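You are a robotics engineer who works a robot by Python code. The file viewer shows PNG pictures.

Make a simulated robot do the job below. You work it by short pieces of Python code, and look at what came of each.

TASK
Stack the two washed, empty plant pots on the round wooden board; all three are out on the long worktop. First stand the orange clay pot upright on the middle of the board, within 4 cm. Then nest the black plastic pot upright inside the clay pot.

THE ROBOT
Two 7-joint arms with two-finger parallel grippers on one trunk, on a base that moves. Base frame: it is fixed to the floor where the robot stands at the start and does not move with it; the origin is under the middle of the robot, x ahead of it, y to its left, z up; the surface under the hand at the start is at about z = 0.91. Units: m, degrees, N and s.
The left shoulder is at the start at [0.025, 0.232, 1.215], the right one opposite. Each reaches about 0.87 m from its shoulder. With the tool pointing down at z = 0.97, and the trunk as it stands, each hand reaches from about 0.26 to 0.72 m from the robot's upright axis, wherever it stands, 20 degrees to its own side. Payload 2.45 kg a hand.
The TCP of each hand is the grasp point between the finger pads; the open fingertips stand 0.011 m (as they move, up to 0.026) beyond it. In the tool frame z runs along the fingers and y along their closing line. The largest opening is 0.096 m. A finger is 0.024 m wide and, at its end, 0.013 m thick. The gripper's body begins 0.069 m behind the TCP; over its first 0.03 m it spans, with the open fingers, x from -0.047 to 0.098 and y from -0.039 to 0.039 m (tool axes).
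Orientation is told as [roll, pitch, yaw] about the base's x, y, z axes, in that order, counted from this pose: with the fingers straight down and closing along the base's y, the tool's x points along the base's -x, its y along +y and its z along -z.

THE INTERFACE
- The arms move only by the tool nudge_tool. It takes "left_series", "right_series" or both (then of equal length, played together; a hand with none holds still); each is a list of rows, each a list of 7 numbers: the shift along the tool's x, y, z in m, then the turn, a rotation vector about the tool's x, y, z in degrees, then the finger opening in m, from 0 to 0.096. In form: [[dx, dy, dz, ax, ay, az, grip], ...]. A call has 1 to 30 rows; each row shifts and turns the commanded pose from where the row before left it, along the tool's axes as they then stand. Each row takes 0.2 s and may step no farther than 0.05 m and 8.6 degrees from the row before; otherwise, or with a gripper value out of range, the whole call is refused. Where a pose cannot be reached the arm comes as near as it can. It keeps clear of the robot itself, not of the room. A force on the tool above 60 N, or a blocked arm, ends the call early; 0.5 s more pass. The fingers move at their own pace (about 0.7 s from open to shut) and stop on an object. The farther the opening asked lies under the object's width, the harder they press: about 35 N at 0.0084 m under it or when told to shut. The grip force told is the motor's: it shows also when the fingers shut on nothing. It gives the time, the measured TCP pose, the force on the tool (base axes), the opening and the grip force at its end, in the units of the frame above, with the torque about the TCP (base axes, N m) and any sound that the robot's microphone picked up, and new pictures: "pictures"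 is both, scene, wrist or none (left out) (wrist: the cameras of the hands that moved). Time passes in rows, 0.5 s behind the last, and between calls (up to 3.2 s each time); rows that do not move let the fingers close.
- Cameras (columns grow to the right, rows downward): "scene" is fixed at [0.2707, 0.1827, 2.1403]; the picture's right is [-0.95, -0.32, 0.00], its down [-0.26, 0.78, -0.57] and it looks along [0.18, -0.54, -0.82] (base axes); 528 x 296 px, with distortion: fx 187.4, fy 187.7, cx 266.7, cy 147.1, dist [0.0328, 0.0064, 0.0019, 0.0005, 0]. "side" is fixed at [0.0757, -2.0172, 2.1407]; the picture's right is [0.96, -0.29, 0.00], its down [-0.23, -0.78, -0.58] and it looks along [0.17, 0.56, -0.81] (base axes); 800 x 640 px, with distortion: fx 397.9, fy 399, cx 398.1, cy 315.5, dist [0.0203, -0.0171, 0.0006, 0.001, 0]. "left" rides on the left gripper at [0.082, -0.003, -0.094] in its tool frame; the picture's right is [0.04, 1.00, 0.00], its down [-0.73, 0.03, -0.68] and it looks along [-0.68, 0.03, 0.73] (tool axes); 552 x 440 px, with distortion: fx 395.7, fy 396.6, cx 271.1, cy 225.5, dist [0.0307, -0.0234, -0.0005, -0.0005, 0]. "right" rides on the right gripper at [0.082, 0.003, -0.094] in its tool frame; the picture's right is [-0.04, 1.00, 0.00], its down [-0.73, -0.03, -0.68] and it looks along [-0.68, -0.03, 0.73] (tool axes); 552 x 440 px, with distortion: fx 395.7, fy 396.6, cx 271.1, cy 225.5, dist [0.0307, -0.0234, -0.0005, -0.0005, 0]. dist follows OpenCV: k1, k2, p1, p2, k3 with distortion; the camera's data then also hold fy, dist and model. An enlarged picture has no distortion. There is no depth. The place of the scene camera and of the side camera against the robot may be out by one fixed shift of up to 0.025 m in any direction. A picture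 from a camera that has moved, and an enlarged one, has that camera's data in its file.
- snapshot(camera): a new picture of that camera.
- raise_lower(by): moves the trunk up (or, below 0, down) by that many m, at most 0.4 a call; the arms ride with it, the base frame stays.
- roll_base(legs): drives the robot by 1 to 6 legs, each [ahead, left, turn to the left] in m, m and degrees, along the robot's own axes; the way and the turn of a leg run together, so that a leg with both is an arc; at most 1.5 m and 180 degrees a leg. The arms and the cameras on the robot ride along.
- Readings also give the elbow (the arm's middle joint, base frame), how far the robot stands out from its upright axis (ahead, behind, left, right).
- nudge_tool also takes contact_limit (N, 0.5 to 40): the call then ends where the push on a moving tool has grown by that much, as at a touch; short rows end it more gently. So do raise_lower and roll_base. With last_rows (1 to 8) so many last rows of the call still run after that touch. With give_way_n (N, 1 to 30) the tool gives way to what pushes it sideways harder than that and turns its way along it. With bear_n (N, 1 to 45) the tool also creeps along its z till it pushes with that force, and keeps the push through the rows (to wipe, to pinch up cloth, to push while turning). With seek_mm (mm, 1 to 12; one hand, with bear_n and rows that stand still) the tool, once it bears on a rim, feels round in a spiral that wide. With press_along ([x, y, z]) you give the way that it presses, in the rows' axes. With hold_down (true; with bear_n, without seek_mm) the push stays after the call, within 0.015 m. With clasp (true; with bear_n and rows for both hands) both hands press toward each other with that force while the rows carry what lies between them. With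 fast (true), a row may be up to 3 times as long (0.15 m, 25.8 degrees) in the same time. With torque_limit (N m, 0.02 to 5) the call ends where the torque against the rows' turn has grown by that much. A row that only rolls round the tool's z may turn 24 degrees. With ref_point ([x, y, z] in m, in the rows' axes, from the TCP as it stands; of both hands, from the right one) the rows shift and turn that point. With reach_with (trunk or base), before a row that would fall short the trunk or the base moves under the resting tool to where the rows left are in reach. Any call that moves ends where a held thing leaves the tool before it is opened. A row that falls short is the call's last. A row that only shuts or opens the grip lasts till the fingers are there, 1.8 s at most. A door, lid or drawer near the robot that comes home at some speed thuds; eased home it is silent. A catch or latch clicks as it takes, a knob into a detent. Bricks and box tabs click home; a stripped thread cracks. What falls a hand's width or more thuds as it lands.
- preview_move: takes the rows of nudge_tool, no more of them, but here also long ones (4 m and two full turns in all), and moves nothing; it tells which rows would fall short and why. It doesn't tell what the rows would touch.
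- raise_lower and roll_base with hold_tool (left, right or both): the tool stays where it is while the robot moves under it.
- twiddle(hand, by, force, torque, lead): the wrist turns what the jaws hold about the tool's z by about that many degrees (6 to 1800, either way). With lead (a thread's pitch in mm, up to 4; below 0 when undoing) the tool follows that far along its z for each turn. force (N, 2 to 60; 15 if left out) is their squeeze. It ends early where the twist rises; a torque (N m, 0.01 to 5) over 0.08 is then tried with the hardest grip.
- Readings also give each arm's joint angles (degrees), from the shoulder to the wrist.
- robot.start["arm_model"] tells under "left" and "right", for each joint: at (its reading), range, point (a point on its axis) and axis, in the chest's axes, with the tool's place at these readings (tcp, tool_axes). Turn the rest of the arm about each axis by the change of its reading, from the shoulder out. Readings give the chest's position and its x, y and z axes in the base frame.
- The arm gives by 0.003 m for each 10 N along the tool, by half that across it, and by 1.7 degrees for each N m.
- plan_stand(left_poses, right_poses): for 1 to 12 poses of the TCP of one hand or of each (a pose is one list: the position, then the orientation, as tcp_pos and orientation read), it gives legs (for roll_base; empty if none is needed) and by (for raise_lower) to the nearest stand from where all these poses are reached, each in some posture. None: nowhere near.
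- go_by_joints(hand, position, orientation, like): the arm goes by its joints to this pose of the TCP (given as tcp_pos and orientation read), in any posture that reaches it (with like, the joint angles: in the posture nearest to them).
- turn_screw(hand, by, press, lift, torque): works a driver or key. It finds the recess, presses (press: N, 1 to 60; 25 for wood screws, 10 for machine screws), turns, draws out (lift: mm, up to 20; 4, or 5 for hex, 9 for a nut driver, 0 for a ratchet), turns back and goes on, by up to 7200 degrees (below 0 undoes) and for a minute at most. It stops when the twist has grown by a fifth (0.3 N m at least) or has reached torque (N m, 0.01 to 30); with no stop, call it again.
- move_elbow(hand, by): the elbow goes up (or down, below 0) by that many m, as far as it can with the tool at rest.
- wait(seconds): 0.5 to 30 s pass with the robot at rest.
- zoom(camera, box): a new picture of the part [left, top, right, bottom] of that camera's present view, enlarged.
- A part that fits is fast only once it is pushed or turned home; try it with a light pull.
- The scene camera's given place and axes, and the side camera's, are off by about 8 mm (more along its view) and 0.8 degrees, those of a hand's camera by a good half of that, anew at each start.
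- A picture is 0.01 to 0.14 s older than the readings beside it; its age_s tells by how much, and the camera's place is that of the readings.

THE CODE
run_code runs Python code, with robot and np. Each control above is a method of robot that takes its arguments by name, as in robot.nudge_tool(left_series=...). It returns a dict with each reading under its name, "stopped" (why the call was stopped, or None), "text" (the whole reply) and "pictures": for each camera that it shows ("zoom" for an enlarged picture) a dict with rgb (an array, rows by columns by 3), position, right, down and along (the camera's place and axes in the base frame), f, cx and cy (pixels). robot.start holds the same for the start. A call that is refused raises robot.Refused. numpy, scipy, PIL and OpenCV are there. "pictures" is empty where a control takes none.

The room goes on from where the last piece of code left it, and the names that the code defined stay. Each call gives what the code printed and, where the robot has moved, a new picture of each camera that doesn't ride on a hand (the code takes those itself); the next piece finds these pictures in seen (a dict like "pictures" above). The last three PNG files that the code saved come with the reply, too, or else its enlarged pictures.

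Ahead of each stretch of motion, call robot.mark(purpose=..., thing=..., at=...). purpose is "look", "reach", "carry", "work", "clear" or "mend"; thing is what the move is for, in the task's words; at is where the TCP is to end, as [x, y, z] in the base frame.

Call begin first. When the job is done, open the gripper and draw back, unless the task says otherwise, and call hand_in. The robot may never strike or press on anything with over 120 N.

Request:
begin()

```text
The code runs in /workdir/runs/start0.
time_s: 0.0
left_tcp_pos: [0.4351, 0.1251, 1.2656]
left_orientation: [-0.1, 0.0, 0.1]
left_wrist_force: [0.8, 0.1, -0.3]
left_torque: [0.0, -0.04, -0.02]
left_finger_gap: 0.0958
left_gripper_force: 0.0
left_joint angles: [111.7, 31.0, -72.5, 94.7, -68.6, 115.2, -108.7]
left_elbow: [0.3149, 0.3852, 1.328]
right_tcp_pos: [0.3564, -0.1423, 1.257]
right_orientation: [0.1, 0.1, 0.0]
right_wrist_force: [-0.3, -0.7, 0.5]
right_torque: [0.0, -0.01, 0.04]
right_finger_gap: 0.0957
right_gripper_force: 0.0
right_joint angles: [110.0, 37.4, -66.1, 111.8, -61.0, 115.1, -95.8]
right_elbow: [0.2967, -0.419, 1.3159]
trunk travel left (down, up): [-0.382, 0.185]
robot x, y, heading: [0.0032, 0.0006, 0.2]
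stands out: [0.483, 0.276, 0.459, 0.493]
chest position: [0.0105, -0.0002, 1.2138]
chest axes: [[0.9996, 0.0, -0.0292], [0.0, 1.0, 0.0002], [0.0292, -0.0002, 0.9996]]
at 0 s; pictures: scene, side
```

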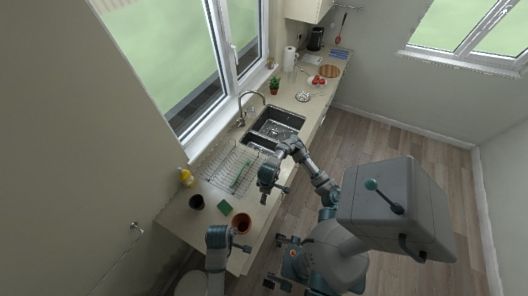

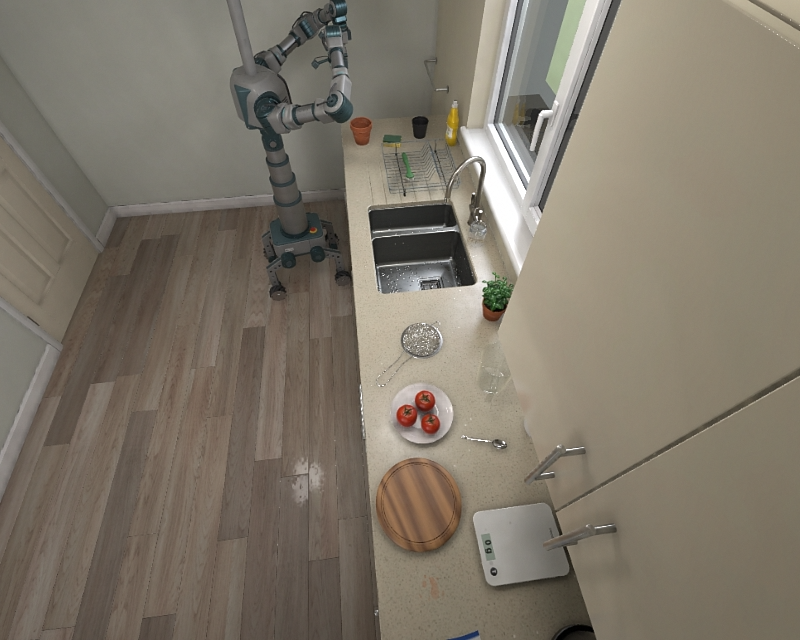

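```python
from PIL import Image
import cv2, json
print(robot.start.keys())
print(robot.start['text'])
print(robot.start['arm_model'])
def save(p,name): Image.fromarray(np.asarray(p['rgb']).astype(np.uint8)).save(name)
def info(p): return {k:(v if k!='rgb' else np.asarray(v).shape) for k,v in p.items()}
for k,p in robot.start['pictures'].items(): print(k, info(p))
z1=robot.zoom(camera='side',box=[335,85,475,197])['pictures']['zoom']; save(z1,'z1.png'); print(info(z1))
z2=robot.zoom(camera='scene',box=[170,165,290,255])['pictures']['zoom']; save(z2,'z2.png'); print(info(z2))
z3=robot.zoom(camera='side',box=[345,435,505,570])['pictures']['zoom']; save(z3,'z3.png'); print(info(z3))
```

```text
dict_keys(['stopped', 'text', 'time_s', 'left_tcp_pos', 'left_orientation', 'left_wrist_force', 'left_torque', 'left_finger_gap', 'left_gripper_force', 'left_joint angles', 'left_elbow', 'right_tcp_pos', 'right_orientation', 'right_wrist_force', 'right_torque', 'right_finger_gap', 'right_gripper_force', 'right_joint angles', 'right_elbow', 'trunk travel left (down, up)', 'robot x, y, heading', 'stands out', 'chest position', 'chest axes', 'pictures', 'arm_model'])
time_s: 0.0
left_tcp_pos: [0.4351, 0.1251, 1.2656]
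left_orientation: [-0.1, 0.0, 0.1]
left_wrist_force: [0.8, 0.1, -0.3]
left_torque: [0.0, -0.04, -0.02]
left_finger_gap: 0.0958
left_gripper_force: 0.0
left_joint angles: [111.7, 31.0, -72.5, 94.7, -68.6, 115.2, -108.7]
left_elbow: [0.3149, 0.3852, 1.328]
right_tcp_pos: [0.3564, -0.1423, 1.257]
right_orientation: [0.1, 0.1, 0.0]
right_wrist_force: [-0.3, -0.7, 0.5]
right_torque: [0.0, -0.01, 0.04]
right_finger_gap: 0.0957
right_gripper_force: 0.0
right_joint angles: [110.0, 37.4, -66.1, 111.8, -61.0, 115.1, -95.8]
right_elbow: [0.2967, -0.419, 1.3159]
trunk travel left (down, up): [-0.382, 0.185]
robot x, y, heading: [0.0032, 0.0006, 0.2]
stands out: [0.483, 0.276, 0.459, 0.493]
chest position: [0.0105, -0.0002, 1.2138]
chest axes: [[0.9996, 0.0, -0.0292], [0.0, 1.0, 0.0002], [0.0292, -0.0002, 0.9996]]
{'left': {'at': [111.68, 31.03, -72.47, 94.72, -68.62, 115.18, -108.74], 'range': [[-66.0, 170.0], [-23.0, 147.0], [-147.0, 147.0], [2.0, 144.0], [-164.0, 164.0], [-115.0, 115.0], [-172.0, 172.0]], 'point': [[0.0152, 0.1616, 0.0011], [0.0152, 0.2326, 0.0011], [0.0971, 0.2857, 0.034], [0.2985, 0.3847, 0.1249], [0.3516, 0.3115, 0.1799], [0.4113, 0.1269, 0.2736], [0.4131, 0.1269, 0.2186]], 'axis': [[0.0, -1.0, 0.0002], [-0.3731, 0.0002, 0.9278], [-0.795, -0.5156, -0.3196], [0.4998, -0.2582, -0.8267], [-0.2771, 0.8567, -0.4351], [0.9463, 0.3217, 0.0307], [-0.0326, 0.0005, 0.9995]], 'slides': [False, False, False, False, False, False, False], 'tcp': [0.418, 0.1268, 0.0671], 'tool_axes': [[-0.9995, -0.0005, -0.0326], [-0.0005, 1.0, -0.0005], [0.0326, -0.0005, -0.9995]]}, 'right': {'at': [109.96, 37.37, -66.15, 111.78, -60.97, 115.11, -95.77], 'range': [[-66.0, 170.0], [-23.0, 147.0], [-147.0, 147.0], [2.0, 144.0], [-164.0, 164.0], [-115.0, 115.0], [-172.0, 172.0]], 'point': [[0.0152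, -0.1612, 0.0012], [0.0152, -0.2322, 0.0012], [0.092, -0.2946, 0.0295], [0.2828, -0.4183, 0.1127], [0.3161, -0.336, 0.1703], [0.3328, -0.1421, 0.2626], [0.3346, -0.142, 0.2077]], 'axis': [[0.0, -1.0, 0.0002], [0.345, -0.0002, -0.9386], [0.7459, -0.607, 0.2743], [-0.5459, -0.3212, 0.7738], [0.0776, 0.9002, 0.4284], [-0.9943, 0.1011, -0.0324], [0.0327, 0.0015, -0.9995]], 'slides': [False, False, False, False, False, False, False], 'tcp': [0.3396, -0.1418, 0.0562], 'tool_axes': [[-0.9995, 0.0007, -0.0327], [0.0006, 1.0, 0.0015], [0.0327, 0.0015, -0.9995]]}}
scene {'position': array([0.2707, 0.1827, 2.1403]), 'right': array([-0.9477, -0.3193,  0.    ]), 'down': array([-0.2633,  0.7815, -0.5655]), 'along': array([ 0.1806, -0.5359, -0.8247]), 'f': 187.4, 'cx': 266.7, 'cy': 147.1, 'fy': 187.7, 'dist': array([0.0328, 0.0064, 0.0019, 0.0005, 0.    ]), 'model': 'radial', 'age_s': 0.035, 'rgb': (296, 528, 3)}
right {'position': array([ 0.273 , -0.1391,  1.3523]), 'right': array([0.04  , 0.9992, 0.0017]), 'down': array([ 0.7332, -0.0305,  0.6793]), 'along': array([ 0.6788, -0.0259, -0.7339]), 'f': 395.7, 'cx': 271.1, 'cy': 225.5, 'fy': 396.6, 'dist': array([ 0.0307, -0.0234, -0.0005, -0.0005,  0.    ]), 'model': 'radial', 'age_s': 0.02, 'rgb': (440, 552, 3)}
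left {'position': array([0.3528, 0.1237, 1.3588]), 'right': array([-4.100e-02,  9.992e-01,  6.000e-04]), 'down': array([0.7336, 0.0297, 0.6789]), 'along': array([ 0.6783,  0.0282, -0.7342]), 'f': 395.7, 'cx': 271.1, 'cy': 225.5, 'fy': 396.6, 'dist': array([ 0.0307, -0.0234, -0.0005, -0.0005,  0.    ]), 'model': 'radial', 'age_s': 0.043, 'rgb': (440, 552, 3)}
side {'position': array([ 0.0757, -2.0172,  2.1407]), 'right': array([ 0.9584, -0.2853,  0.    ]), 'down': array([-0.2322, -0.78  , -0.581 ]), 'along': array([ 0.1658,  0.5569, -0.8139]), 'f': 397.9, 'cx': 398.1, 'cy': 315.5, 'fy': 399.0, 'dist': array([ 0.0203, -0.0171,  0.0006,  0.001 ,  0.    ]), 'model': 'radial', 'age_s': 0.019, 'rgb': (640, 800, 3)}
{'position': array([ 0.0757, -2.0172,  2.1407]), 'right': array([ 0.9584, -0.2853,  0.    ]), 'down': array([-0.2322, -0.78  , -0.581 ]), 'along': array([ 0.1658,  0.5569, -0.8139]), 'f': 2277.7, 'cx': 360.9, 'cy': 1312.9, 'age_s': 0.019, 'rgb': (640, 800, 3)}
{'position': array([0.2707, 0.1827, 2.1403]), 'right': array([-0.9477, -0.3193,  0.    ]), 'down': array([-0.2633,  0.7815, -0.5655]), 'along': array([ 0.1806, -0.5359, -0.8247]), 'f': 627.3, 'cx': 385.3, 'cy': -59.1, 'age_s': 0.035, 'rgb': (296, 528, 3)}
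{'position': array([ 0.0757, -2.0172,  2.1407]), 'right': array([ 0.9584, -0.2853,  0.    ]), 'down': array([-0.2322, -0.78  , -0.581 ]), 'along': array([ 0.1658,  0.5569, -0.8139]), 'f': 1907.8, 'cx': 271.9, 'cy': -569.2, 'age_s': 0.019, 'rgb': (640, 800, 3)}
at 0 s; pictures: z1.png, z2.png, z3.png
```

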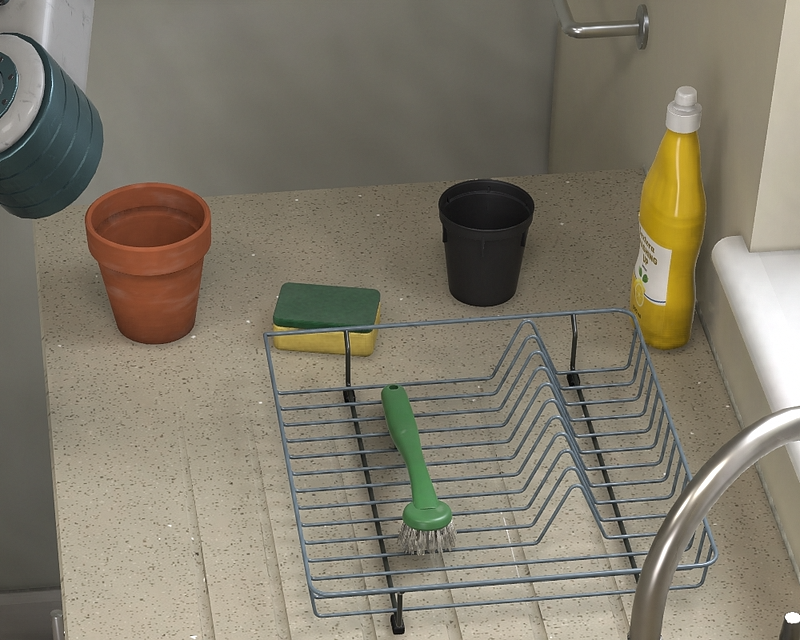

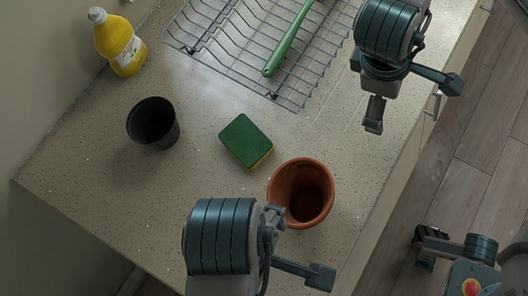

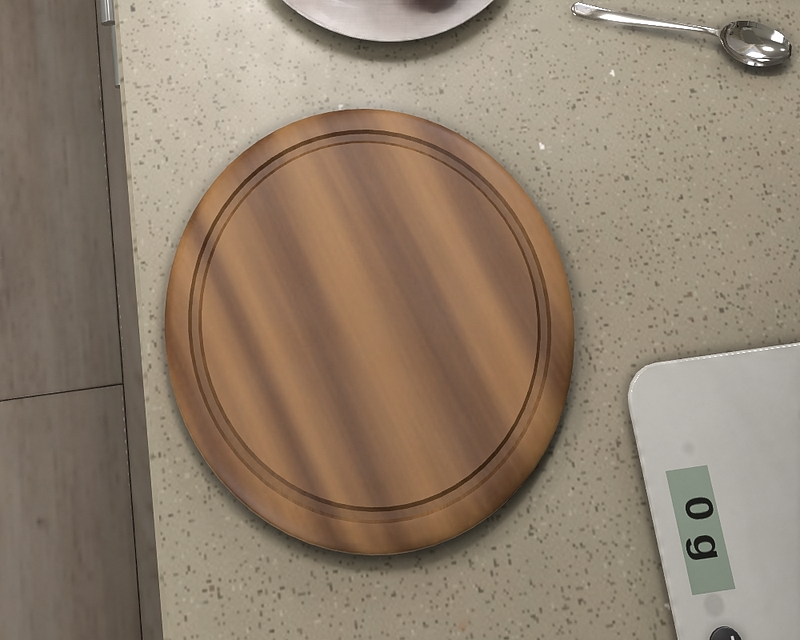

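```python
L0=robot.snapshot(camera='left')['pictures']['left']; R0=robot.snapshot(camera='right')['pictures']['right']
save(L0,'l.png'); save(R0,'r.png')
def ray(p,u,v):
    K=np.array([[p['f'],0,p['cx']],[0,p.get('fy',p['f']),p['cy']],[0,0,1.]])
    d=np.asarray(p.get('dist',np.zeros(5)),float)
    x,y=cv2.undistortPoints(np.array([[[u,v]]],float),K,d)[0,0]
    r=x*np.array(p['right'])+y*np.array(p['down'])+np.array(p['along'])
    return np.array(p['position']), r/np.linalg.norm(r)
def onz(p,u,v,z):
    o,r=ray(p,u,v); return o+r*(z-o[2])/r[2]
def proj(p,X):
    X=np.atleast_2d(X)-np.array(p['position'])
    C=np.stack([X@np.array(p['right']),X@np.array(p['down']),X@np.array(p['along'])],1)
    K=np.array([[p['f'],0,p['cx']],[0,p.get('fy',p['f']),p['cy']],[0,0,1.]])
    d=np.asarray(p.get('dist',np.zeros(5)),float)
    return cv2.projectPoints(C,np.zeros(3),np.zeros(3),K,d)[0][:,0]
def tri(obs):
    A=np.zeros((3,3));b=np.zeros(3)
    rs=[ray(*o) for o in obs]
    for o,r in rs:
        M=np.eye(3)-np.outer(r,r);A+=M;b+=M@o
    X=np.linalg.solve(A,b)
    return X,[np.linalg.norm(np.cross(X-o,r)) for o,r in rs]
np.set_printoptions(precision=4,suppress=True)
print('clay',tri([(z1,148,215),(z2,301,193)]))
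print('black',tri([(z1,487,205),(z2,151,120)]))
for z in (0.91,0.93): print('board',onz(z3,369,325,z),[onz(z3,*q,z) for q in [(165,330),(575,320),(370,108),(372,553)]])
S=robot.start['pictures']['side']; SC=robot.start['pictures']['scene']
print('edge',[onz(S,*q,0.91) for q in [(342,140),(355,300),(368,480),(380,630)]])
z4=robot.zoom(camera='scene',box=[270,20,380,110])['pictures']['zoom']; save(z4,'z4.png')
```

```text
clay (array([ 0.4776, -0.0064,  1.0232]), [np.float64(0.007671446888555375), np.float64(0.0076714468885552166)])
black (array([ 0.7942, -0.0397,  1.0018]), [np.float64(0.006212322362388061), np.float64(0.0062123223623881275)])
board [ 0.1955 -1.8169  0.91  ] [array([ 0.0787, -1.785 ,  0.91  ]), array([ 0.3138, -1.8492,  0.91  ]), array([ 0.2357, -1.6971,  0.91  ]), array([ 0.1604, -1.9287,  0.91  ])]
board [ 0.1936 -1.8202  0.93  ] [array([ 0.0787, -1.7887,  0.93  ]), array([ 0.3099, -1.852 ,  0.93  ]), array([ 0.2331, -1.7023,  0.93  ]), array([ 0.159 , -1.9301,  0.93  ])]
edge [array([0.3679, 0.0509, 0.91  ]), array([ 0.1861, -1.0559,  0.91  ]), array([ 0.0733, -1.7155,  0.91  ]), array([ 0.0177, -2.0564,  0.91  ])]
at 0 s; pictures: l.png, r.png, z4.png
```

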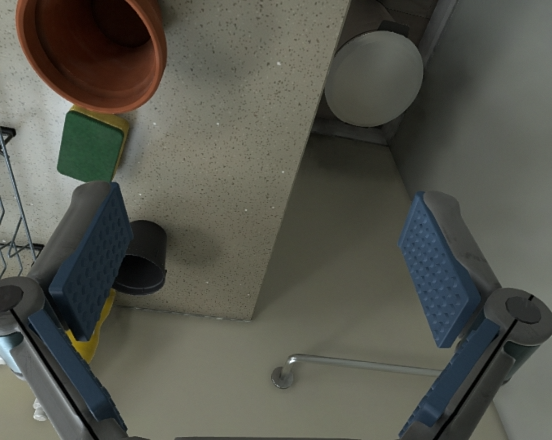

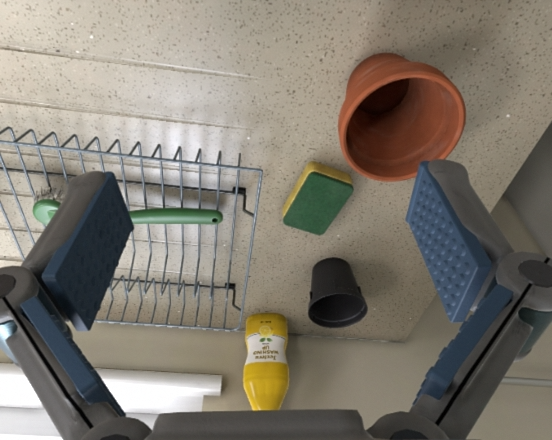

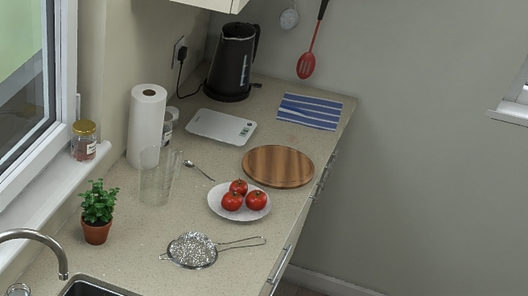

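```python
a1=robot.zoom(camera='right',box=[320,40,500,184])['pictures']['zoom']; save(a1,'a1.png')
a2=robot.zoom(camera='right',box=[285,248,395,336])['pictures']['zoom']; save(a2,'a2.png')
a3=robot.zoom(camera='left',box=[0,0,180,144])['pictures']['zoom']; save(a3,'a3.png')
```

```text
at 0 s; pictures: a1.png, a2.png, a3.png
```

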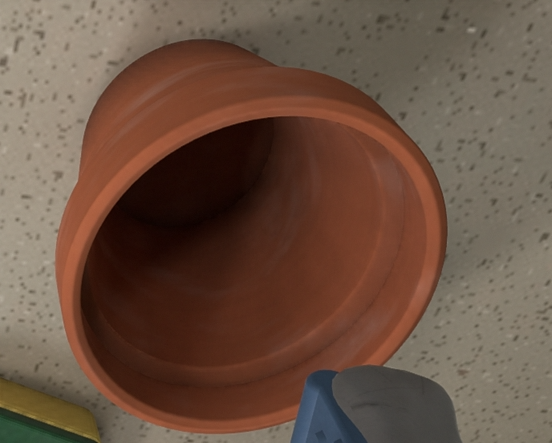

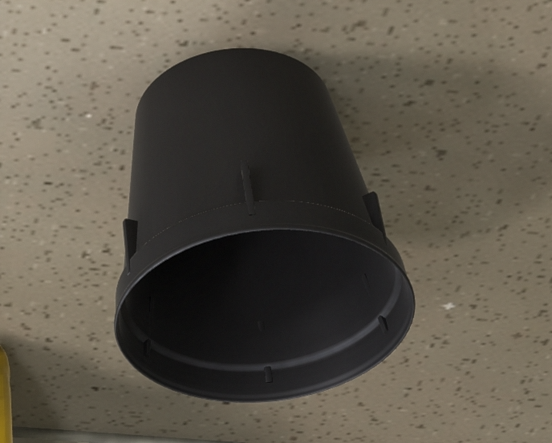

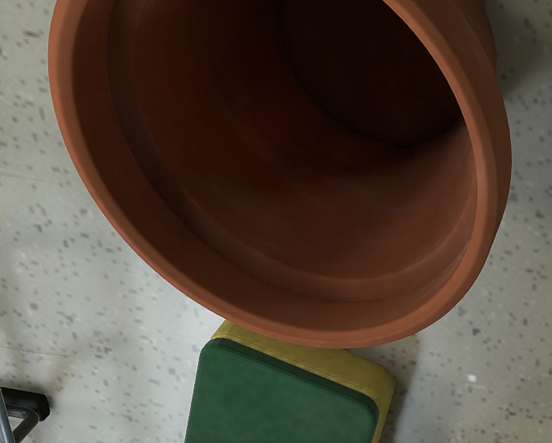

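```python
b1=robot.zoom(camera='side',box=[338,112,384,149])['pictures']['zoom']; save(b1,'b1.png')
b2=robot.zoom(camera='side',box=[397,109,443,146])['pictures']['zoom']; save(b2,'b2.png')
b3=robot.zoom(camera='scene',box=[178,190,266,240])['pictures']['zoom']; Image.fromarray(b3['rgb']).resize((1056,592),Image.BICUBIC).save('b3.png')
```

```text
at 0 s; pictures: b1.png, b2.png, b3.png
```

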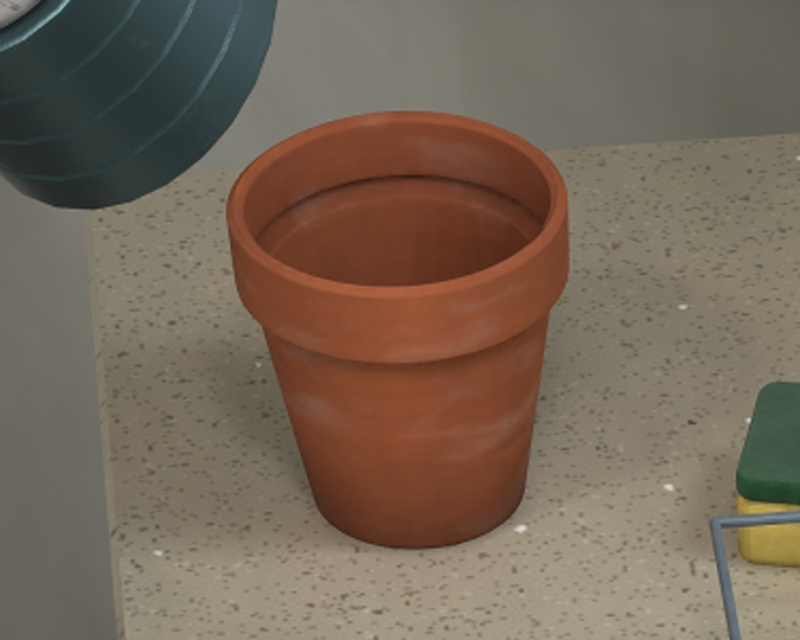

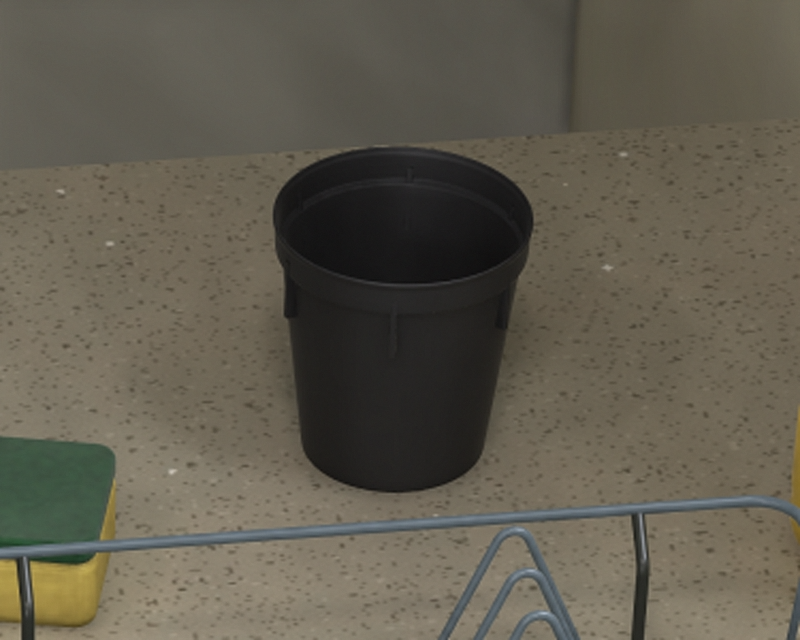

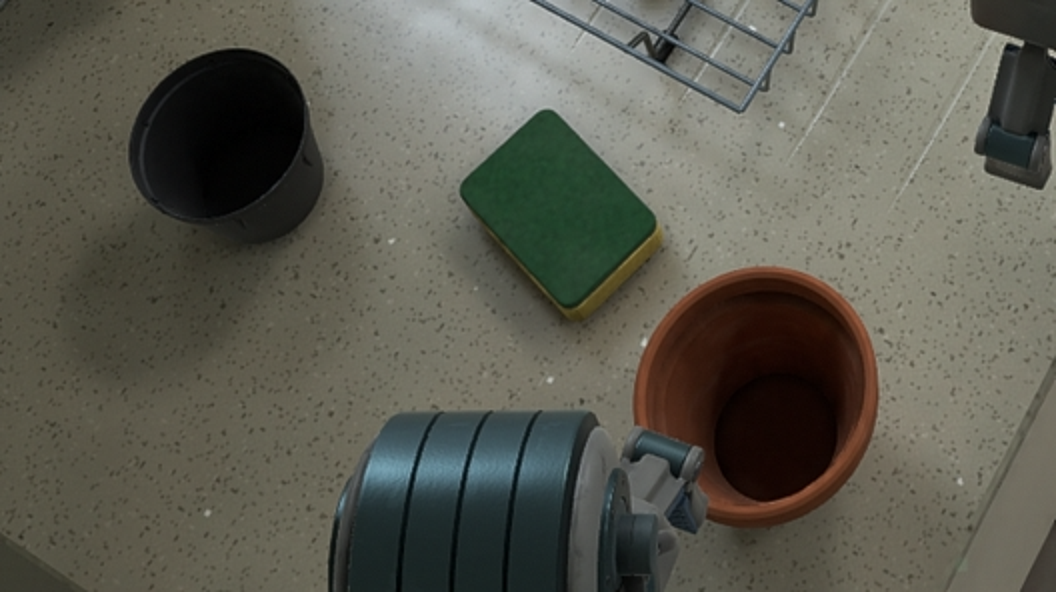

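```python
from scipy.optimize import least_squares
def cres(p,pts,c,z,r):
    P=np.array([onz(p,u,v,z) for u,v in pts]); return np.linalg.norm(P[:,:2]-c,axis=1)-r
def fitc(p,pts,z):
    P=np.array([onz(p,u,v,z) for u,v in pts]); 
    s=least_squares(lambda x:np.linalg.norm(P[:,:2]-x[:2],axis=1)-x[2],[*P[:,:2].mean(0),0.05]); return s.x, np.abs(s.fun).max()
cl_in_a1=[(285,117),(200,137),(130,187),(90,250),(81,300),(100,360),(150,402),(220,418),(280,412),(385,338),(418,280),(427,225),(405,165),(350,127)]
cl_in_a3=[(80,0),(73,60),(90,140),(140,220),(210,285),(290,323),(350,329),(420,306),(465,245),(477,180),(465,115),(430,50),(385,0)]
cl_in_b1=[(243,210),(400,122),(552,200),(400,286),(300,270),(500,262),(300,143),(500,141)]
cl_out_b1=[(227,212),(400,111),(568,202),(400,298)]
cl_out_b3=[(633/2,405/2),(770/2,266/2),(878/2,385/2),(745/2,520/2),(680/2,300/2),(850/2,305/2),(835/2,478/2)]
s=least_squares(lambda x:np.r_[cres(a1,cl_in_a1,x[:2],x[2],x[3]),cres(a3,cl_in_a3,x[:2],x[2],x[3])],[0.48,0,1.02,0.05]); print('clay in',s.x,np.abs(s.fun).max())
for z in (1.02,1.03,1.04):
    print(z,fitc(a1,cl_in_a1,z),fitc(a3,cl_in_a3,z),fitc(b1,cl_in_b1,z),fitc(b1,cl_out_b1,z),fitc(b3,cl_out_b3,z),sep='\n  ')
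print('bottom',fitc(a1,[(85,135),(105,90),(150,52),(200,39),(245,48),(270,63)],0.91),fitc(b1,[(315,502),(340,531),(415,548),(480,536),(524,495)],0.91))
bk_a2=[(115,325),(130,287),(180,247),(270,226),(350,236),(400,268),(415,305),(395,350),(330,389),(250,402),(180,392),(130,362)]
bk_b2=[(273,218),(400,147),(533,218),(400,286),(320,270),(490,268),(320,163),(490,168)]
bk_b3=[(u/2,v/2) for u,v in [(129,155),(235,48),(310,120),(200,221),(160,85),(290,70),(275,190),(150,200)]]
for z in (0.99,1.0,1.01): print(z,fitc(a2,bk_a2,z),fitc(b2,bk_b2,z),fitc(b3,bk_b3,z),sep='\n  ')
print('bottom',fitc(a2,[(137,105),(160,73),(200,54),(245,48),(290,57),(322,82)],0.91),fitc(b2,[(302,447),(330,478),(395,491),(450,480),(484,448)],0.91))
bd=[(165,330),(200,200),(280,128),(370,108),(470,140),(545,220),(575,320),(545,450),(470,527),(380,552),(280,523),(200,440)]
gr=[(189,320),(360,130),(551,320),(375,523),(230,200),(500,195),(505,462),(240,457)]
for z in (0.92,0.93):print(fitc(z3,bd,z),fitc(z3,gr,z))
print(tri([(z3,369,323),(z4,278,164)]))
```

```text
clay in [ 0.4743 -0.0213  1.0104  0.0529] 0.0038878535157707422
1.02
  (array([ 0.4663, -0.024 ,  0.0511]), np.float64(0.0014986027411536956))
  (array([ 0.4743, -0.0177,  0.051 ]), np.float64(0.0017471937780903501))
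  (array([ 0.4699, -0.0052,  0.0522]), np.float64(0.0004102561416802278))
  (array([ 0.47  , -0.0053,  0.0587]), np.float64(0.000879193562957889))
  (array([ 0.4878, -0.0105,  0.0573]), np.float64(0.0010550805707378944))
1.03
  (array([ 0.4605, -0.0275,  0.0496]), np.float64(0.001453504855425905))
  (array([ 0.4707, -0.0135,  0.0495]), np.float64(0.0016956237154973491))
  (array([ 0.4664, -0.0231,  0.0518]), np.float64(0.0004065954283686002))
  (array([ 0.4665, -0.0232,  0.0582]), np.float64(0.0008713485223886125))
  (array([ 0.4859, -0.0088,  0.0568]), np.float64(0.0010456627313561798))
1.04
  (array([ 0.4547, -0.031 ,  0.048 ]), np.float64(0.0014084069697843787))
  (array([ 0.4671, -0.0093,  0.048 ]), np.float64(0.0016440536532097288))
  (array([ 0.4628, -0.0411,  0.0513]), np.float64(0.00040293471499955325))
  (array([ 0.463 , -0.0412,  0.0577]), np.float64(0.0008635034822614407))
  (array([ 0.484 , -0.0071,  0.0563]), np.float64(0.0010362448915997857))
bottom (array([ 0.4713, -0.021 ,  0.0382]), np.float64(0.00039792960609336125)) (array([0.4718, 0.0051, 0.0376]), np.float64(0.00019164778215902123))
0.99
  (array([ 0.7942, -0.0556,  0.0463]), np.float64(0.00046719712796905455))
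  (array([ 0.7935, -0.0228,  0.0456]), np.float64(0.0006047409647874993))
  (array([ 0.8063, -0.0436,  0.0454]), np.float64(0.0007172723383035359))
1.0
  (array([ 0.7798, -0.0579,  0.045 ]), np.float64(0.0004543018161081644))
  (array([ 0.7873, -0.0402,  0.0452]), np.float64(0.0005994855465806664))
  (array([ 0.8017, -0.0416,  0.045 ]), np.float64(0.0007110368140631068))
1.01
  (array([ 0.7654, -0.0602,  0.0438]), np.float64(0.0004414065042739612))
  (array([ 0.7811, -0.0575,  0.0448]), np.float64(0.0005942301284371648))
  (array([ 0.797 , -0.0397,  0.0446]), np.float64(0.0007048012898122485))
bottom (array([ 0.79  , -0.0571,  0.0326]), np.float64(0.00022040635843473266)) (array([ 0.7918, -0.0276,  0.0332]), np.float64(0.0005393560008785589))
(array([ 0.1969, -1.8138,  0.1203]), np.float64(0.0014020800303233827)) (array([ 0.1968, -1.814 ,  0.1065]), np.float64(0.00044001060992357455))
(array([ 0.1959, -1.8155,  0.1193]), np.float64(0.0013905941611180445)) (array([ 0.1958, -1.8157,  0.1057]), np.float64(0.00043640603389029364))
(array([ 0.2084, -1.8149,  0.8997]), [np.float64(0.011529728064813739), np.float64(0.011529728064813729)])
at 0 s; pictures: none, as the robot has not moved
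```

```python
c1=robot.zoom(camera='side',box=[235,190,385,310])['pictures']['zoom']; save(c1,'c1.png')
c2=robot.zoom(camera='scene',box=[200,190,388,296])['pictures']['zoom']; Image.fromarray(c2['rgb']).resize((1056,592),Image.BICUBIC).save('c2.png')
c3=robot.zoom(camera='side',box=[190,0,440,200])['pictures']['zoom']; save(c3,'c3.png')
for pose in ([0.79,-0.008,1.007,0,0,0],[0.775,-0.008,1.005,0,-30,0],[0.746,-0.05,1.007,0,0,90],[0.746,-0.05,1.007,0,0,-90],[0.77,-0.008,1.0,0,-45,0]):
    r=robot.plan_stand(left_poses=[pose]); print(pose,r['text'])
r=robot.plan_stand(right_poses=[[0.472,-0.076,1.015,0,0,0]]); print(r['text'])
print(robot.preview_move(left_series=[[-0.355,-0.133,0.258,0,0,0,0.04]])['text'])
```

```text
[0.79, -0.008, 1.007, 0, 0, 0] legs: [[0.075, 0.0, 0.0], [0.0, 0.0, -90.0]]
by: 0.0
[0.775, -0.008, 1.005, 0, -30, 0] legs: [[0.075, -0.075, 0.0], [0.0, 0.0, -15.0]]
by: 0.0
[0.746, -0.05, 1.007, 0, 0, 90] legs: [[0.0, -0.075, 0.0], [0.0, 0.0, -60.0]]
by: 0.0
[0.746, -0.05, 1.007, 0, 0, -90] legs: [[0.0, -0.075, 0.0], [0.0, 0.0, -60.0]]
by: 0.0
[0.77, -0.008, 1.0, 0, -45, 0] legs: [[0.075, 0.0, 0.0], [0.0, 0.0, -15.0]]
by: 0.0
legs: []
by: 0.0
left hand would fall short: row 1 (row 1: the arm is stretched; short by 0.174 m and 0.0 degrees; no clear posture reaches the last pose from here; it does with the base 0.2 m ahead and 0.0 to the left; with reach_with the robot looks for a place from which the rows are in reach)
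at 0 s; pictures: scene, side, c1.png, c2.png, c3.png
```

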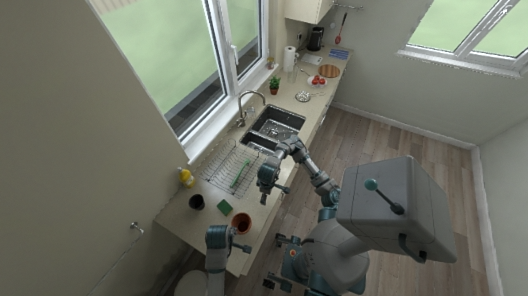

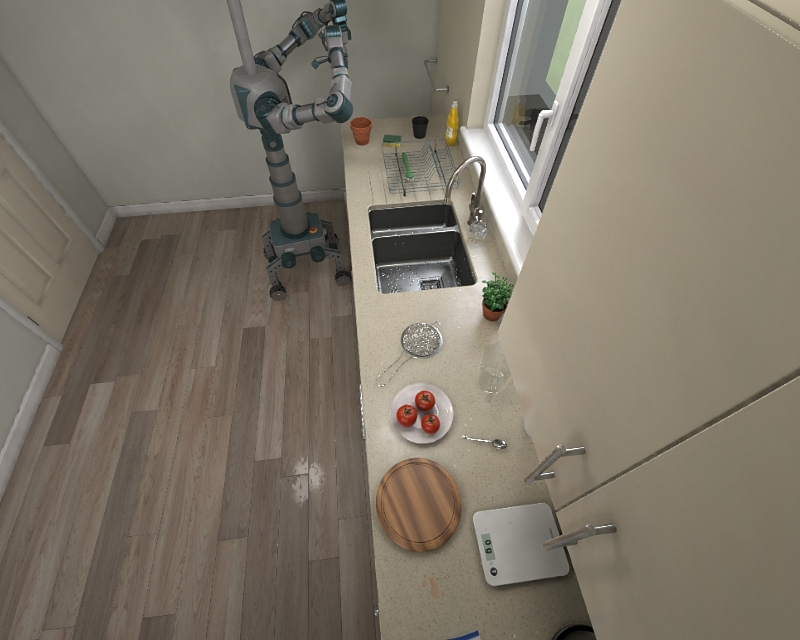

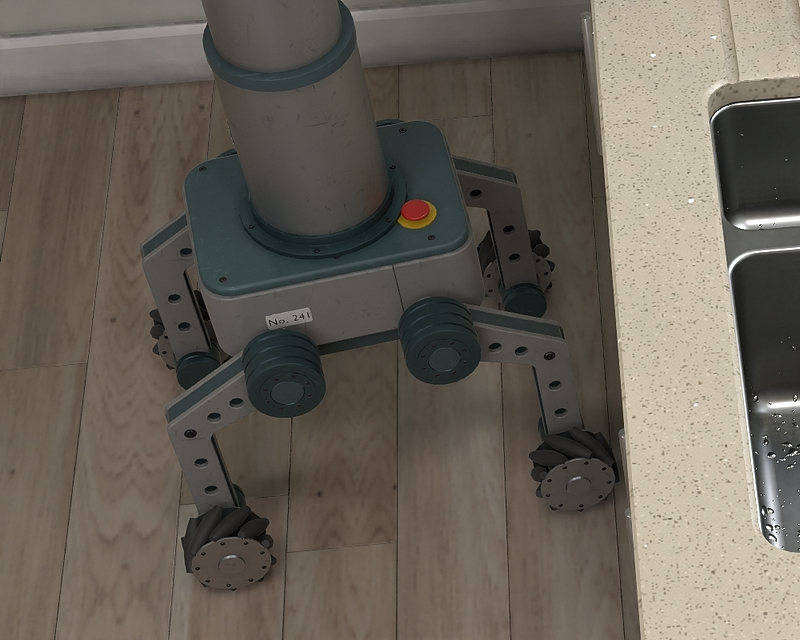

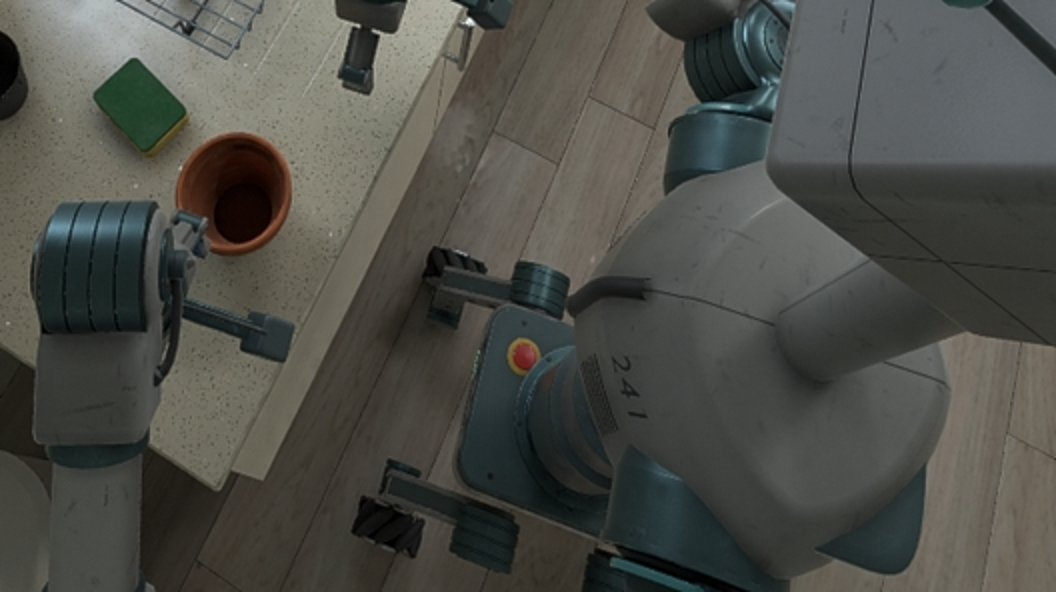

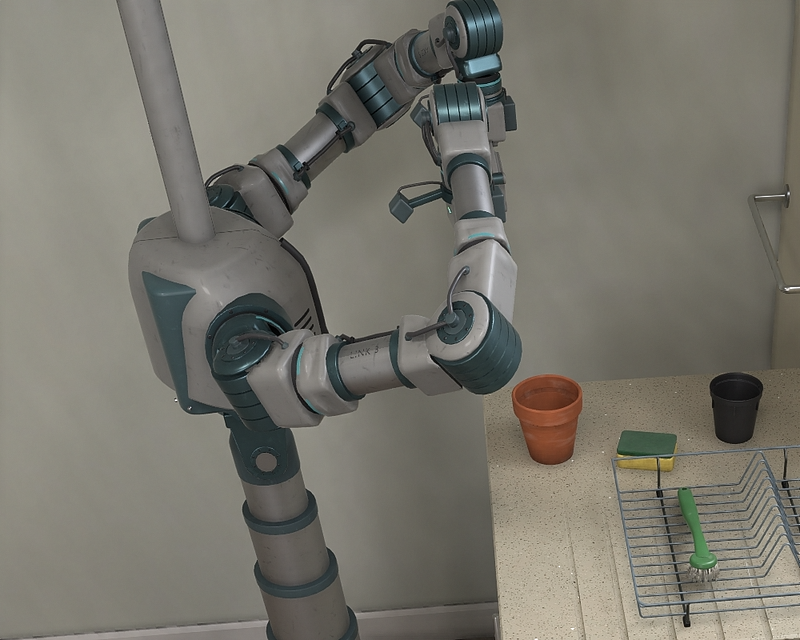

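```python
print('wheel FR hub',onz(c1,576,486,0.05),'RR hub',onz(c1,231,565,0.05))
print('FL wheel',onz(c2,385/2,530/2,0.07),'FR',onz(c2,455/2,262/2,0.07))
E=np.array([onz(S,*q,0.91) for q in [(342,140),(355,300),(368,480),(380,630)]]+[onz(c1,594,10,.91),onz(c1,640,630,.91),onz(z3,117,10,.91),onz(z3,163,630,.91)])
k=np.polyfit(E[:,1],E[:,0],1); print(k,np.degrees(np.arctan(k[0])),E[:,0]-np.polyval(k,E[:,1]))
E2=np.array([onz(c2,222/2,488/2,.91),onz(c2,440/2,50/2,.91),onz(z4,265,290,.91),onz(z4,357,100,.91)]);print(E2,np.polyfit(E2[:,1],E2[:,0],1))
th=np.arctan(k[0]); n=np.array([np.cos(th),-np.sin(th),0]); t=np.array([np.sin(th),np.cos(th),0])
nt=lambda P:np.array([P@n,P@t,P[2]])
print('edge',nt(E[0]),nt(E2[0]),nt(E2[1]),nt(E2[3]))
for z in (0.1,0.15): print('door bottom',nt(onz(c2,265/2,479/2,z)))
print('left wall',nt(onz(S,115,217,0)),nt(onz(S,340,199,0)))
print('far wall',nt(onz(SC,335,107,0)),nt(onz(SC,472,150,0)))
print('back wall',nt(onz(S,100,250,0)),nt(onz(S,5,480,0)))
print('worktop back corner',nt(onz(L0,252,320,0.91)),nt(onz(R0,405,341,0.91)))
print('bottle',nt(onz(z1,660,335,0.91)), onz(z1,660,335,0.91),tri([(z1,685,92),(z2,96,14)]))
print('board',nt(np.array([0.197,-1.814,0.925])))
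print('handles',nt(tri([(S,548,545),(SC,333,0)])[0]))
from scipy.spatial.transform import Rotation as Rot
AM=robot.start['arm_model']
def fk(hand,q):
    m=AM[hand]; R=np.eye(3);p=np.zeros(3);pts=[]
    for i in range(7):
        a=np.array(m['axis'][i]);a/=np.linalg.norm(a);c=np.array(m['point'][i])
        pts.append(R@c+p)
        Ri=Rot.from_rotvec(a*np.radians(q[i]-m['at'][i])).as_matrix()
        p=p+R@(c-Ri@c);R=R@Ri
    return R@np.array(m['tcp'])+p,R@np.array(m['tool_axes']).T,np.array(pts)
for q4 in (2,10,20,30,40):
    q=list(AM['left']['at']);q[3]=q4;_,_,P=fk('left',q);print(q4,np.linalg.norm(P[5]-P[1]))
d1=robot.zoom(camera='scene',box=[265,0,375,62])['pictures']['zoom']; save(d1,'d1.png')
```

```text
wheel FR hub [ 0.2213 -0.2022  0.05  ] RR hub [-0.2194 -0.206   0.05  ]
FL wheel [0.2451 0.2204 0.07  ] FR [ 0.2493 -0.1878  0.07  ]
[0.1665 0.3605] 9.450300298928955 [-0.0011  0.0014 -0.0016 -0.0005  0.0009 -0.0009  0.0017  0.0002]
[[ 0.4132  0.2239  0.91  ]
 [ 0.3392 -0.2529  0.91  ]
 [ 0.1705 -1.1972  0.91  ]
 [ 0.0023 -2.2901  0.91  ]] [0.165  0.3763]
edge [0.3546 0.1107 0.91  ] [0.3708 0.2887 0.91  ] [ 0.3761 -0.1937  0.91  ] [ 0.3783 -2.2587  0.91  ]
door bottom [0.405  0.2887 0.1   ]
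door bottom [0.4009 0.2871 0.15  ]
left wall [-1.5295  0.7773  0.    ] [0.2623 0.7803 0.    ]
far wall [ 0.325  -2.2802  0.    ] [-1.4701 -2.3038  0.    ]
back wall [-1.5363  0.4097  0.    ] [-1.5283 -1.232   0.    ]
worktop back corner [0.9902 0.28   0.91  ] [0.9874 0.2758 0.91  ]
bottle [0.9417 0.0001 0.91  ] [ 0.929  -0.1545  0.91  ] (array([ 0.929 , -0.1516,  1.1384]), [np.float64(0.0017243117424555806), np.float64(0.001724311742455303)])
board [ 0.4922 -1.757   0.925 ]
handles [ 0.6694 -1.932   1.4408]
2 0.6609836434029764
10 0.6628203776639408
20 0.6605828412944202
30 0.6533259012986158
40 0.6411050593875575
at 0 s; pictures: d1.png
```

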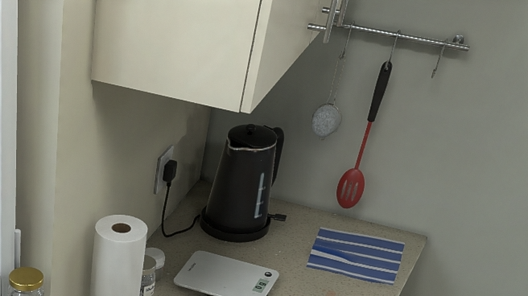

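```python
R_DOWN=np.diag([-1.,1.,-1.])
def RofO(o): return Rot.from_euler('xyz',o,degrees=True).as_matrix()@R_DOWN
def OofR(R): return Rot.from_matrix(R@R_DOWN).as_euler('xyz',degrees=True)
st=dict(robot.start)
def upd(r):
    st.update({k:v for k,v in r.items() if k!='pictures'}); return r
def pose(h): return np.array(st[h+'_tcp_pos'],float),RofO(st[h+'_orientation'])
def bez(P,s):
    P=[np.array(p,float) for p in P]
    while len(P)>1: P=[a*(1-s)+b*s for a,b in zip(P[:-1],P[1:])]
    return P[0]
def mkrows(h,ctrl,o1,g0,g1,N,rot=(0,1),gr=(0,1),start=None):
    p0,R0_=start if start is not None else pose(h)
    R1=R0_ if o1 is None else (RofO(o1) if np.ndim(o1)==1 else o1)
    rv=Rot.from_matrix(R0_.T@R1).as_rotvec()
    ss=np.linspace(0,1,200);C=np.array([bez([p0]+list(ctrl),s) for s in ss])
    Ls=np.r_[0,np.cumsum(np.linalg.norm(np.diff(C,axis=0),axis=1))]+ss*1e-9
    rows=[];p,R=p0,R0_
    for i in range(1,N+1):
        u=i/N;e=u*u*(3-2*u)
        pn=bez([p0]+list(ctrl),np.interp(e*Ls[-1],Ls,ss))
        w=np.clip((u-rot[0])/(rot[1]-rot[0]),0,1);w=w*w*(3-2*w)
        Rn=R0_@Rot.from_rotvec(rv*w).as_matrix()
        g=g0+(g1-g0)*np.clip((u-gr[0])/(gr[1]-gr[0]),0,1)
        rows.append([float(x) for x in [*(R.T@(pn-p)),*Rot.from_matrix(R.T@Rn).as_rotvec(degrees=True),g]]);p,R=pn,Rn
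    return rows
def chk(rows):
    a=np.array(rows);print('max step',np.linalg.norm(a[:,:3],axis=1).max().round(4),np.linalg.norm(a[:,3:6],axis=1).max().round(2))
rows=mkrows('right',[[0.46,-0.082,1.19],[0.472,-0.0755,1.062]],[0,0,0],0.096,0.04,10,gr=(0,0.7));chk(rows)
pv=robot.preview_move(right_series=rows)['text'];print(pv)
if 'short' not in pv or 'no row' in pv.lower():
    robot.mark(purpose='reach',thing='orange clay pot',at=[0.472,-0.0755,1.02])
    r=upd(robot.nudge_tool(right_series=rows,pictures='wrist'));print(r['text'])
    R1=robot.snapshot(camera='right')['pictures']['right'];Image.fromarray(R1['rgb']).resize((1104,880),Image.BICUBIC).save('r1.png')
    e1=robot.zoom(camera='side',box=[325,90,400,150])['pictures']['zoom']; save(e1,'e1.png')
```

```text
max step 0.0364 0.02
every row is in reach
time_s: 3.2
left_tcp_pos: [0.4349, 0.1255, 1.2657]
left_orientation: [-0.1, 0.1, 0.1]
left_wrist_force: [-0.6, -0.5, -0.5]
left_torque: [-0.02, -0.07, 0.0]
left_finger_gap: 0.0958
left_gripper_force: 0.0
left_joint angles: [111.8, 31.0, -72.4, 94.7, -68.5, 115.3, -108.6]
left_elbow: [0.3149, 0.3852, 1.328]
right_tcp_pos: [0.4713, -0.0754, 1.0637]
right_orientation: [-0.1, -0.2, -0.2]
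right_wrist_force: [-0.3, -0.2, 0.5]
right_torque: [0.03, 0.02, -0.03]
right_finger_gap: 0.0403
right_gripper_force: 0.0
right_joint angles: [103.1, 28.0, -94.8, 100.1, -80.1, 88.9, -108.3]
right_elbow: [0.334, -0.3677, 1.2731]
right joints allow a turn about the tool's z of: [300.0, -60.0]
trunk travel left (down, up): [-0.382, 0.185]
robot x, y, heading: [0.0032, 0.0006, 0.2]
stands out: [0.518, 0.276, 0.46, 0.431]
chest position: [0.0101, 0.0001, 1.2136]
chest axes: [[0.9996, 0.0, -0.03], [0.0, 1.0, -0.0003], [0.03, 0.0003, 0.9996]]
at 3 s; pictures: scene, side, r1.png, e1.png
```

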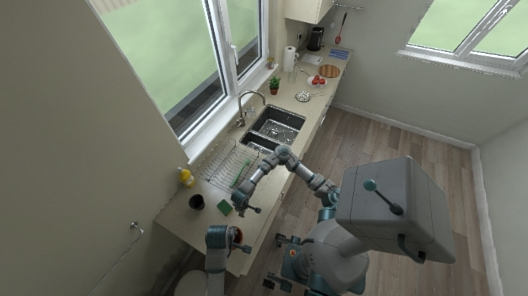

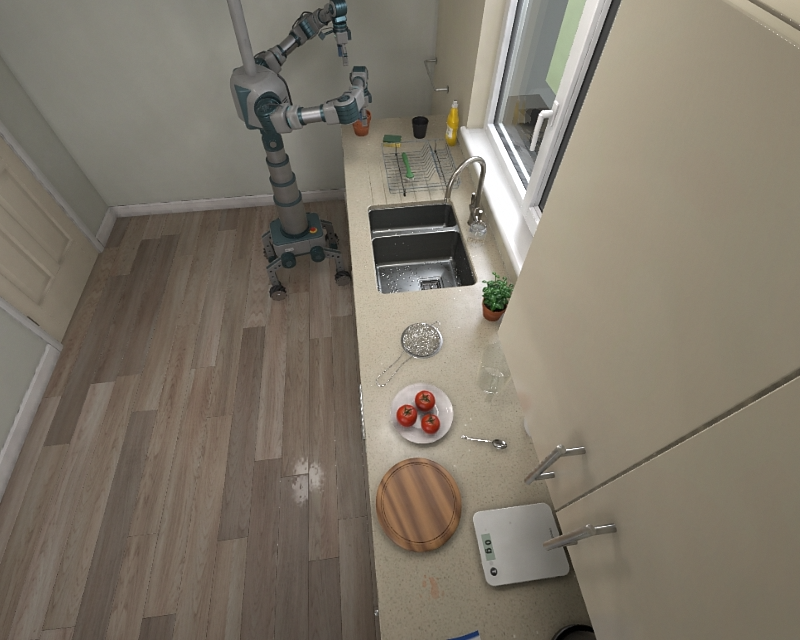

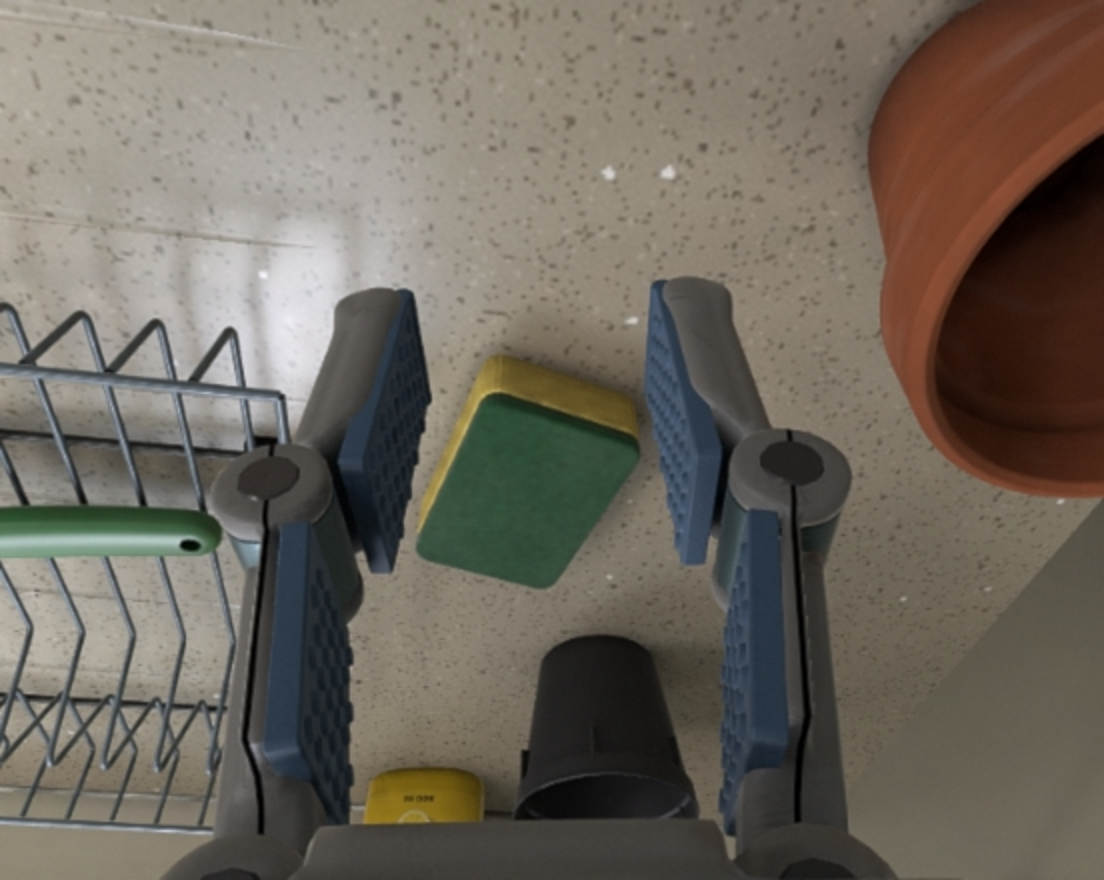

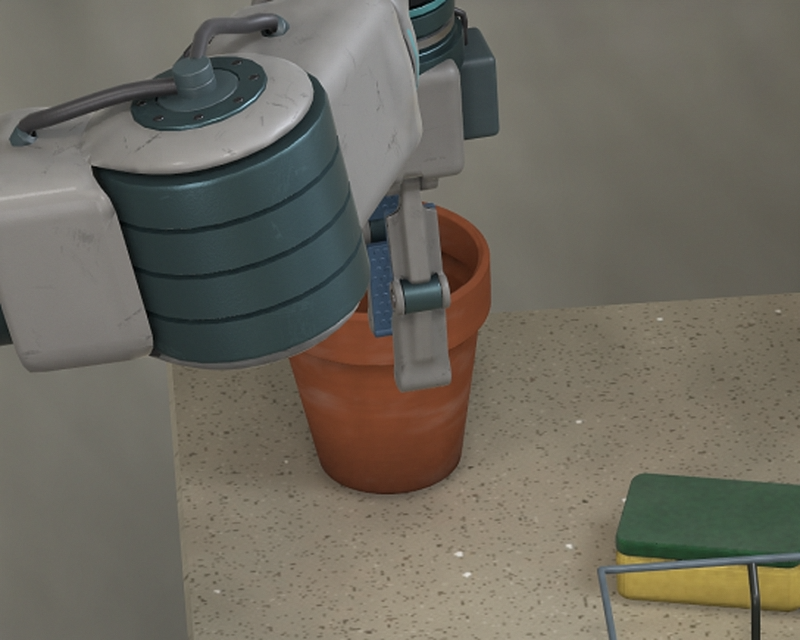

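```python
h2=lambda L:[((u+.5)/2-.5,(v+.5)/2-.5) for u,v in L]
in_r1=h2([(1102,135),(1040,180),(985,240),(948,305),(934,370),(945,420),(985,458),(1040,478),(1100,483)])
for z in (1.005,1.015,1.025): print(z,fitc(R1,in_r1,z))
print('bottom e1',fitc(e1,[(320,462),(340,483),(388,493),(435,484),(460,458)],0.91))
print('bottom R1',fitc(R1,h2([(868,165),(878,105),(910,55),(965,10)]),0.91))
L1=robot.snapshot(camera='left')['pictures']['left'];Image.fromarray(L1['rgb']).resize((1104,880),Image.BICUBIC).save('l1.png')
f1=robot.zoom(camera='side',box=[335,85,475,197])['pictures']['zoom']; save(f1,'f1.png')
f2=robot.zoom(camera='scene',box=[170,180,290,260])['pictures']['zoom']; Image.fromarray(f2['rgb']).resize((1056,592),Image.BICUBIC).save('f2.png')
```

```text
1.005 (array([0.4926, 0.0713, 0.0555]), np.float64(0.0005791934306041344))
1.015 (array([0.4858, 0.062 , 0.0518]), np.float64(0.0005413623789489244))
1.025 (array([0.479 , 0.0528, 0.0482]), np.float64(0.0005035313275072728))
bottom e1 (array([0.4887, 0.0909, 0.0373]), np.float64(0.0005043988206888325))
bottom R1 (array([0.4871, 0.0624, 0.0362]), np.float64(3.718693144789953e-05))
at 3 s; pictures: l1.png, f1.png, f2.png
```

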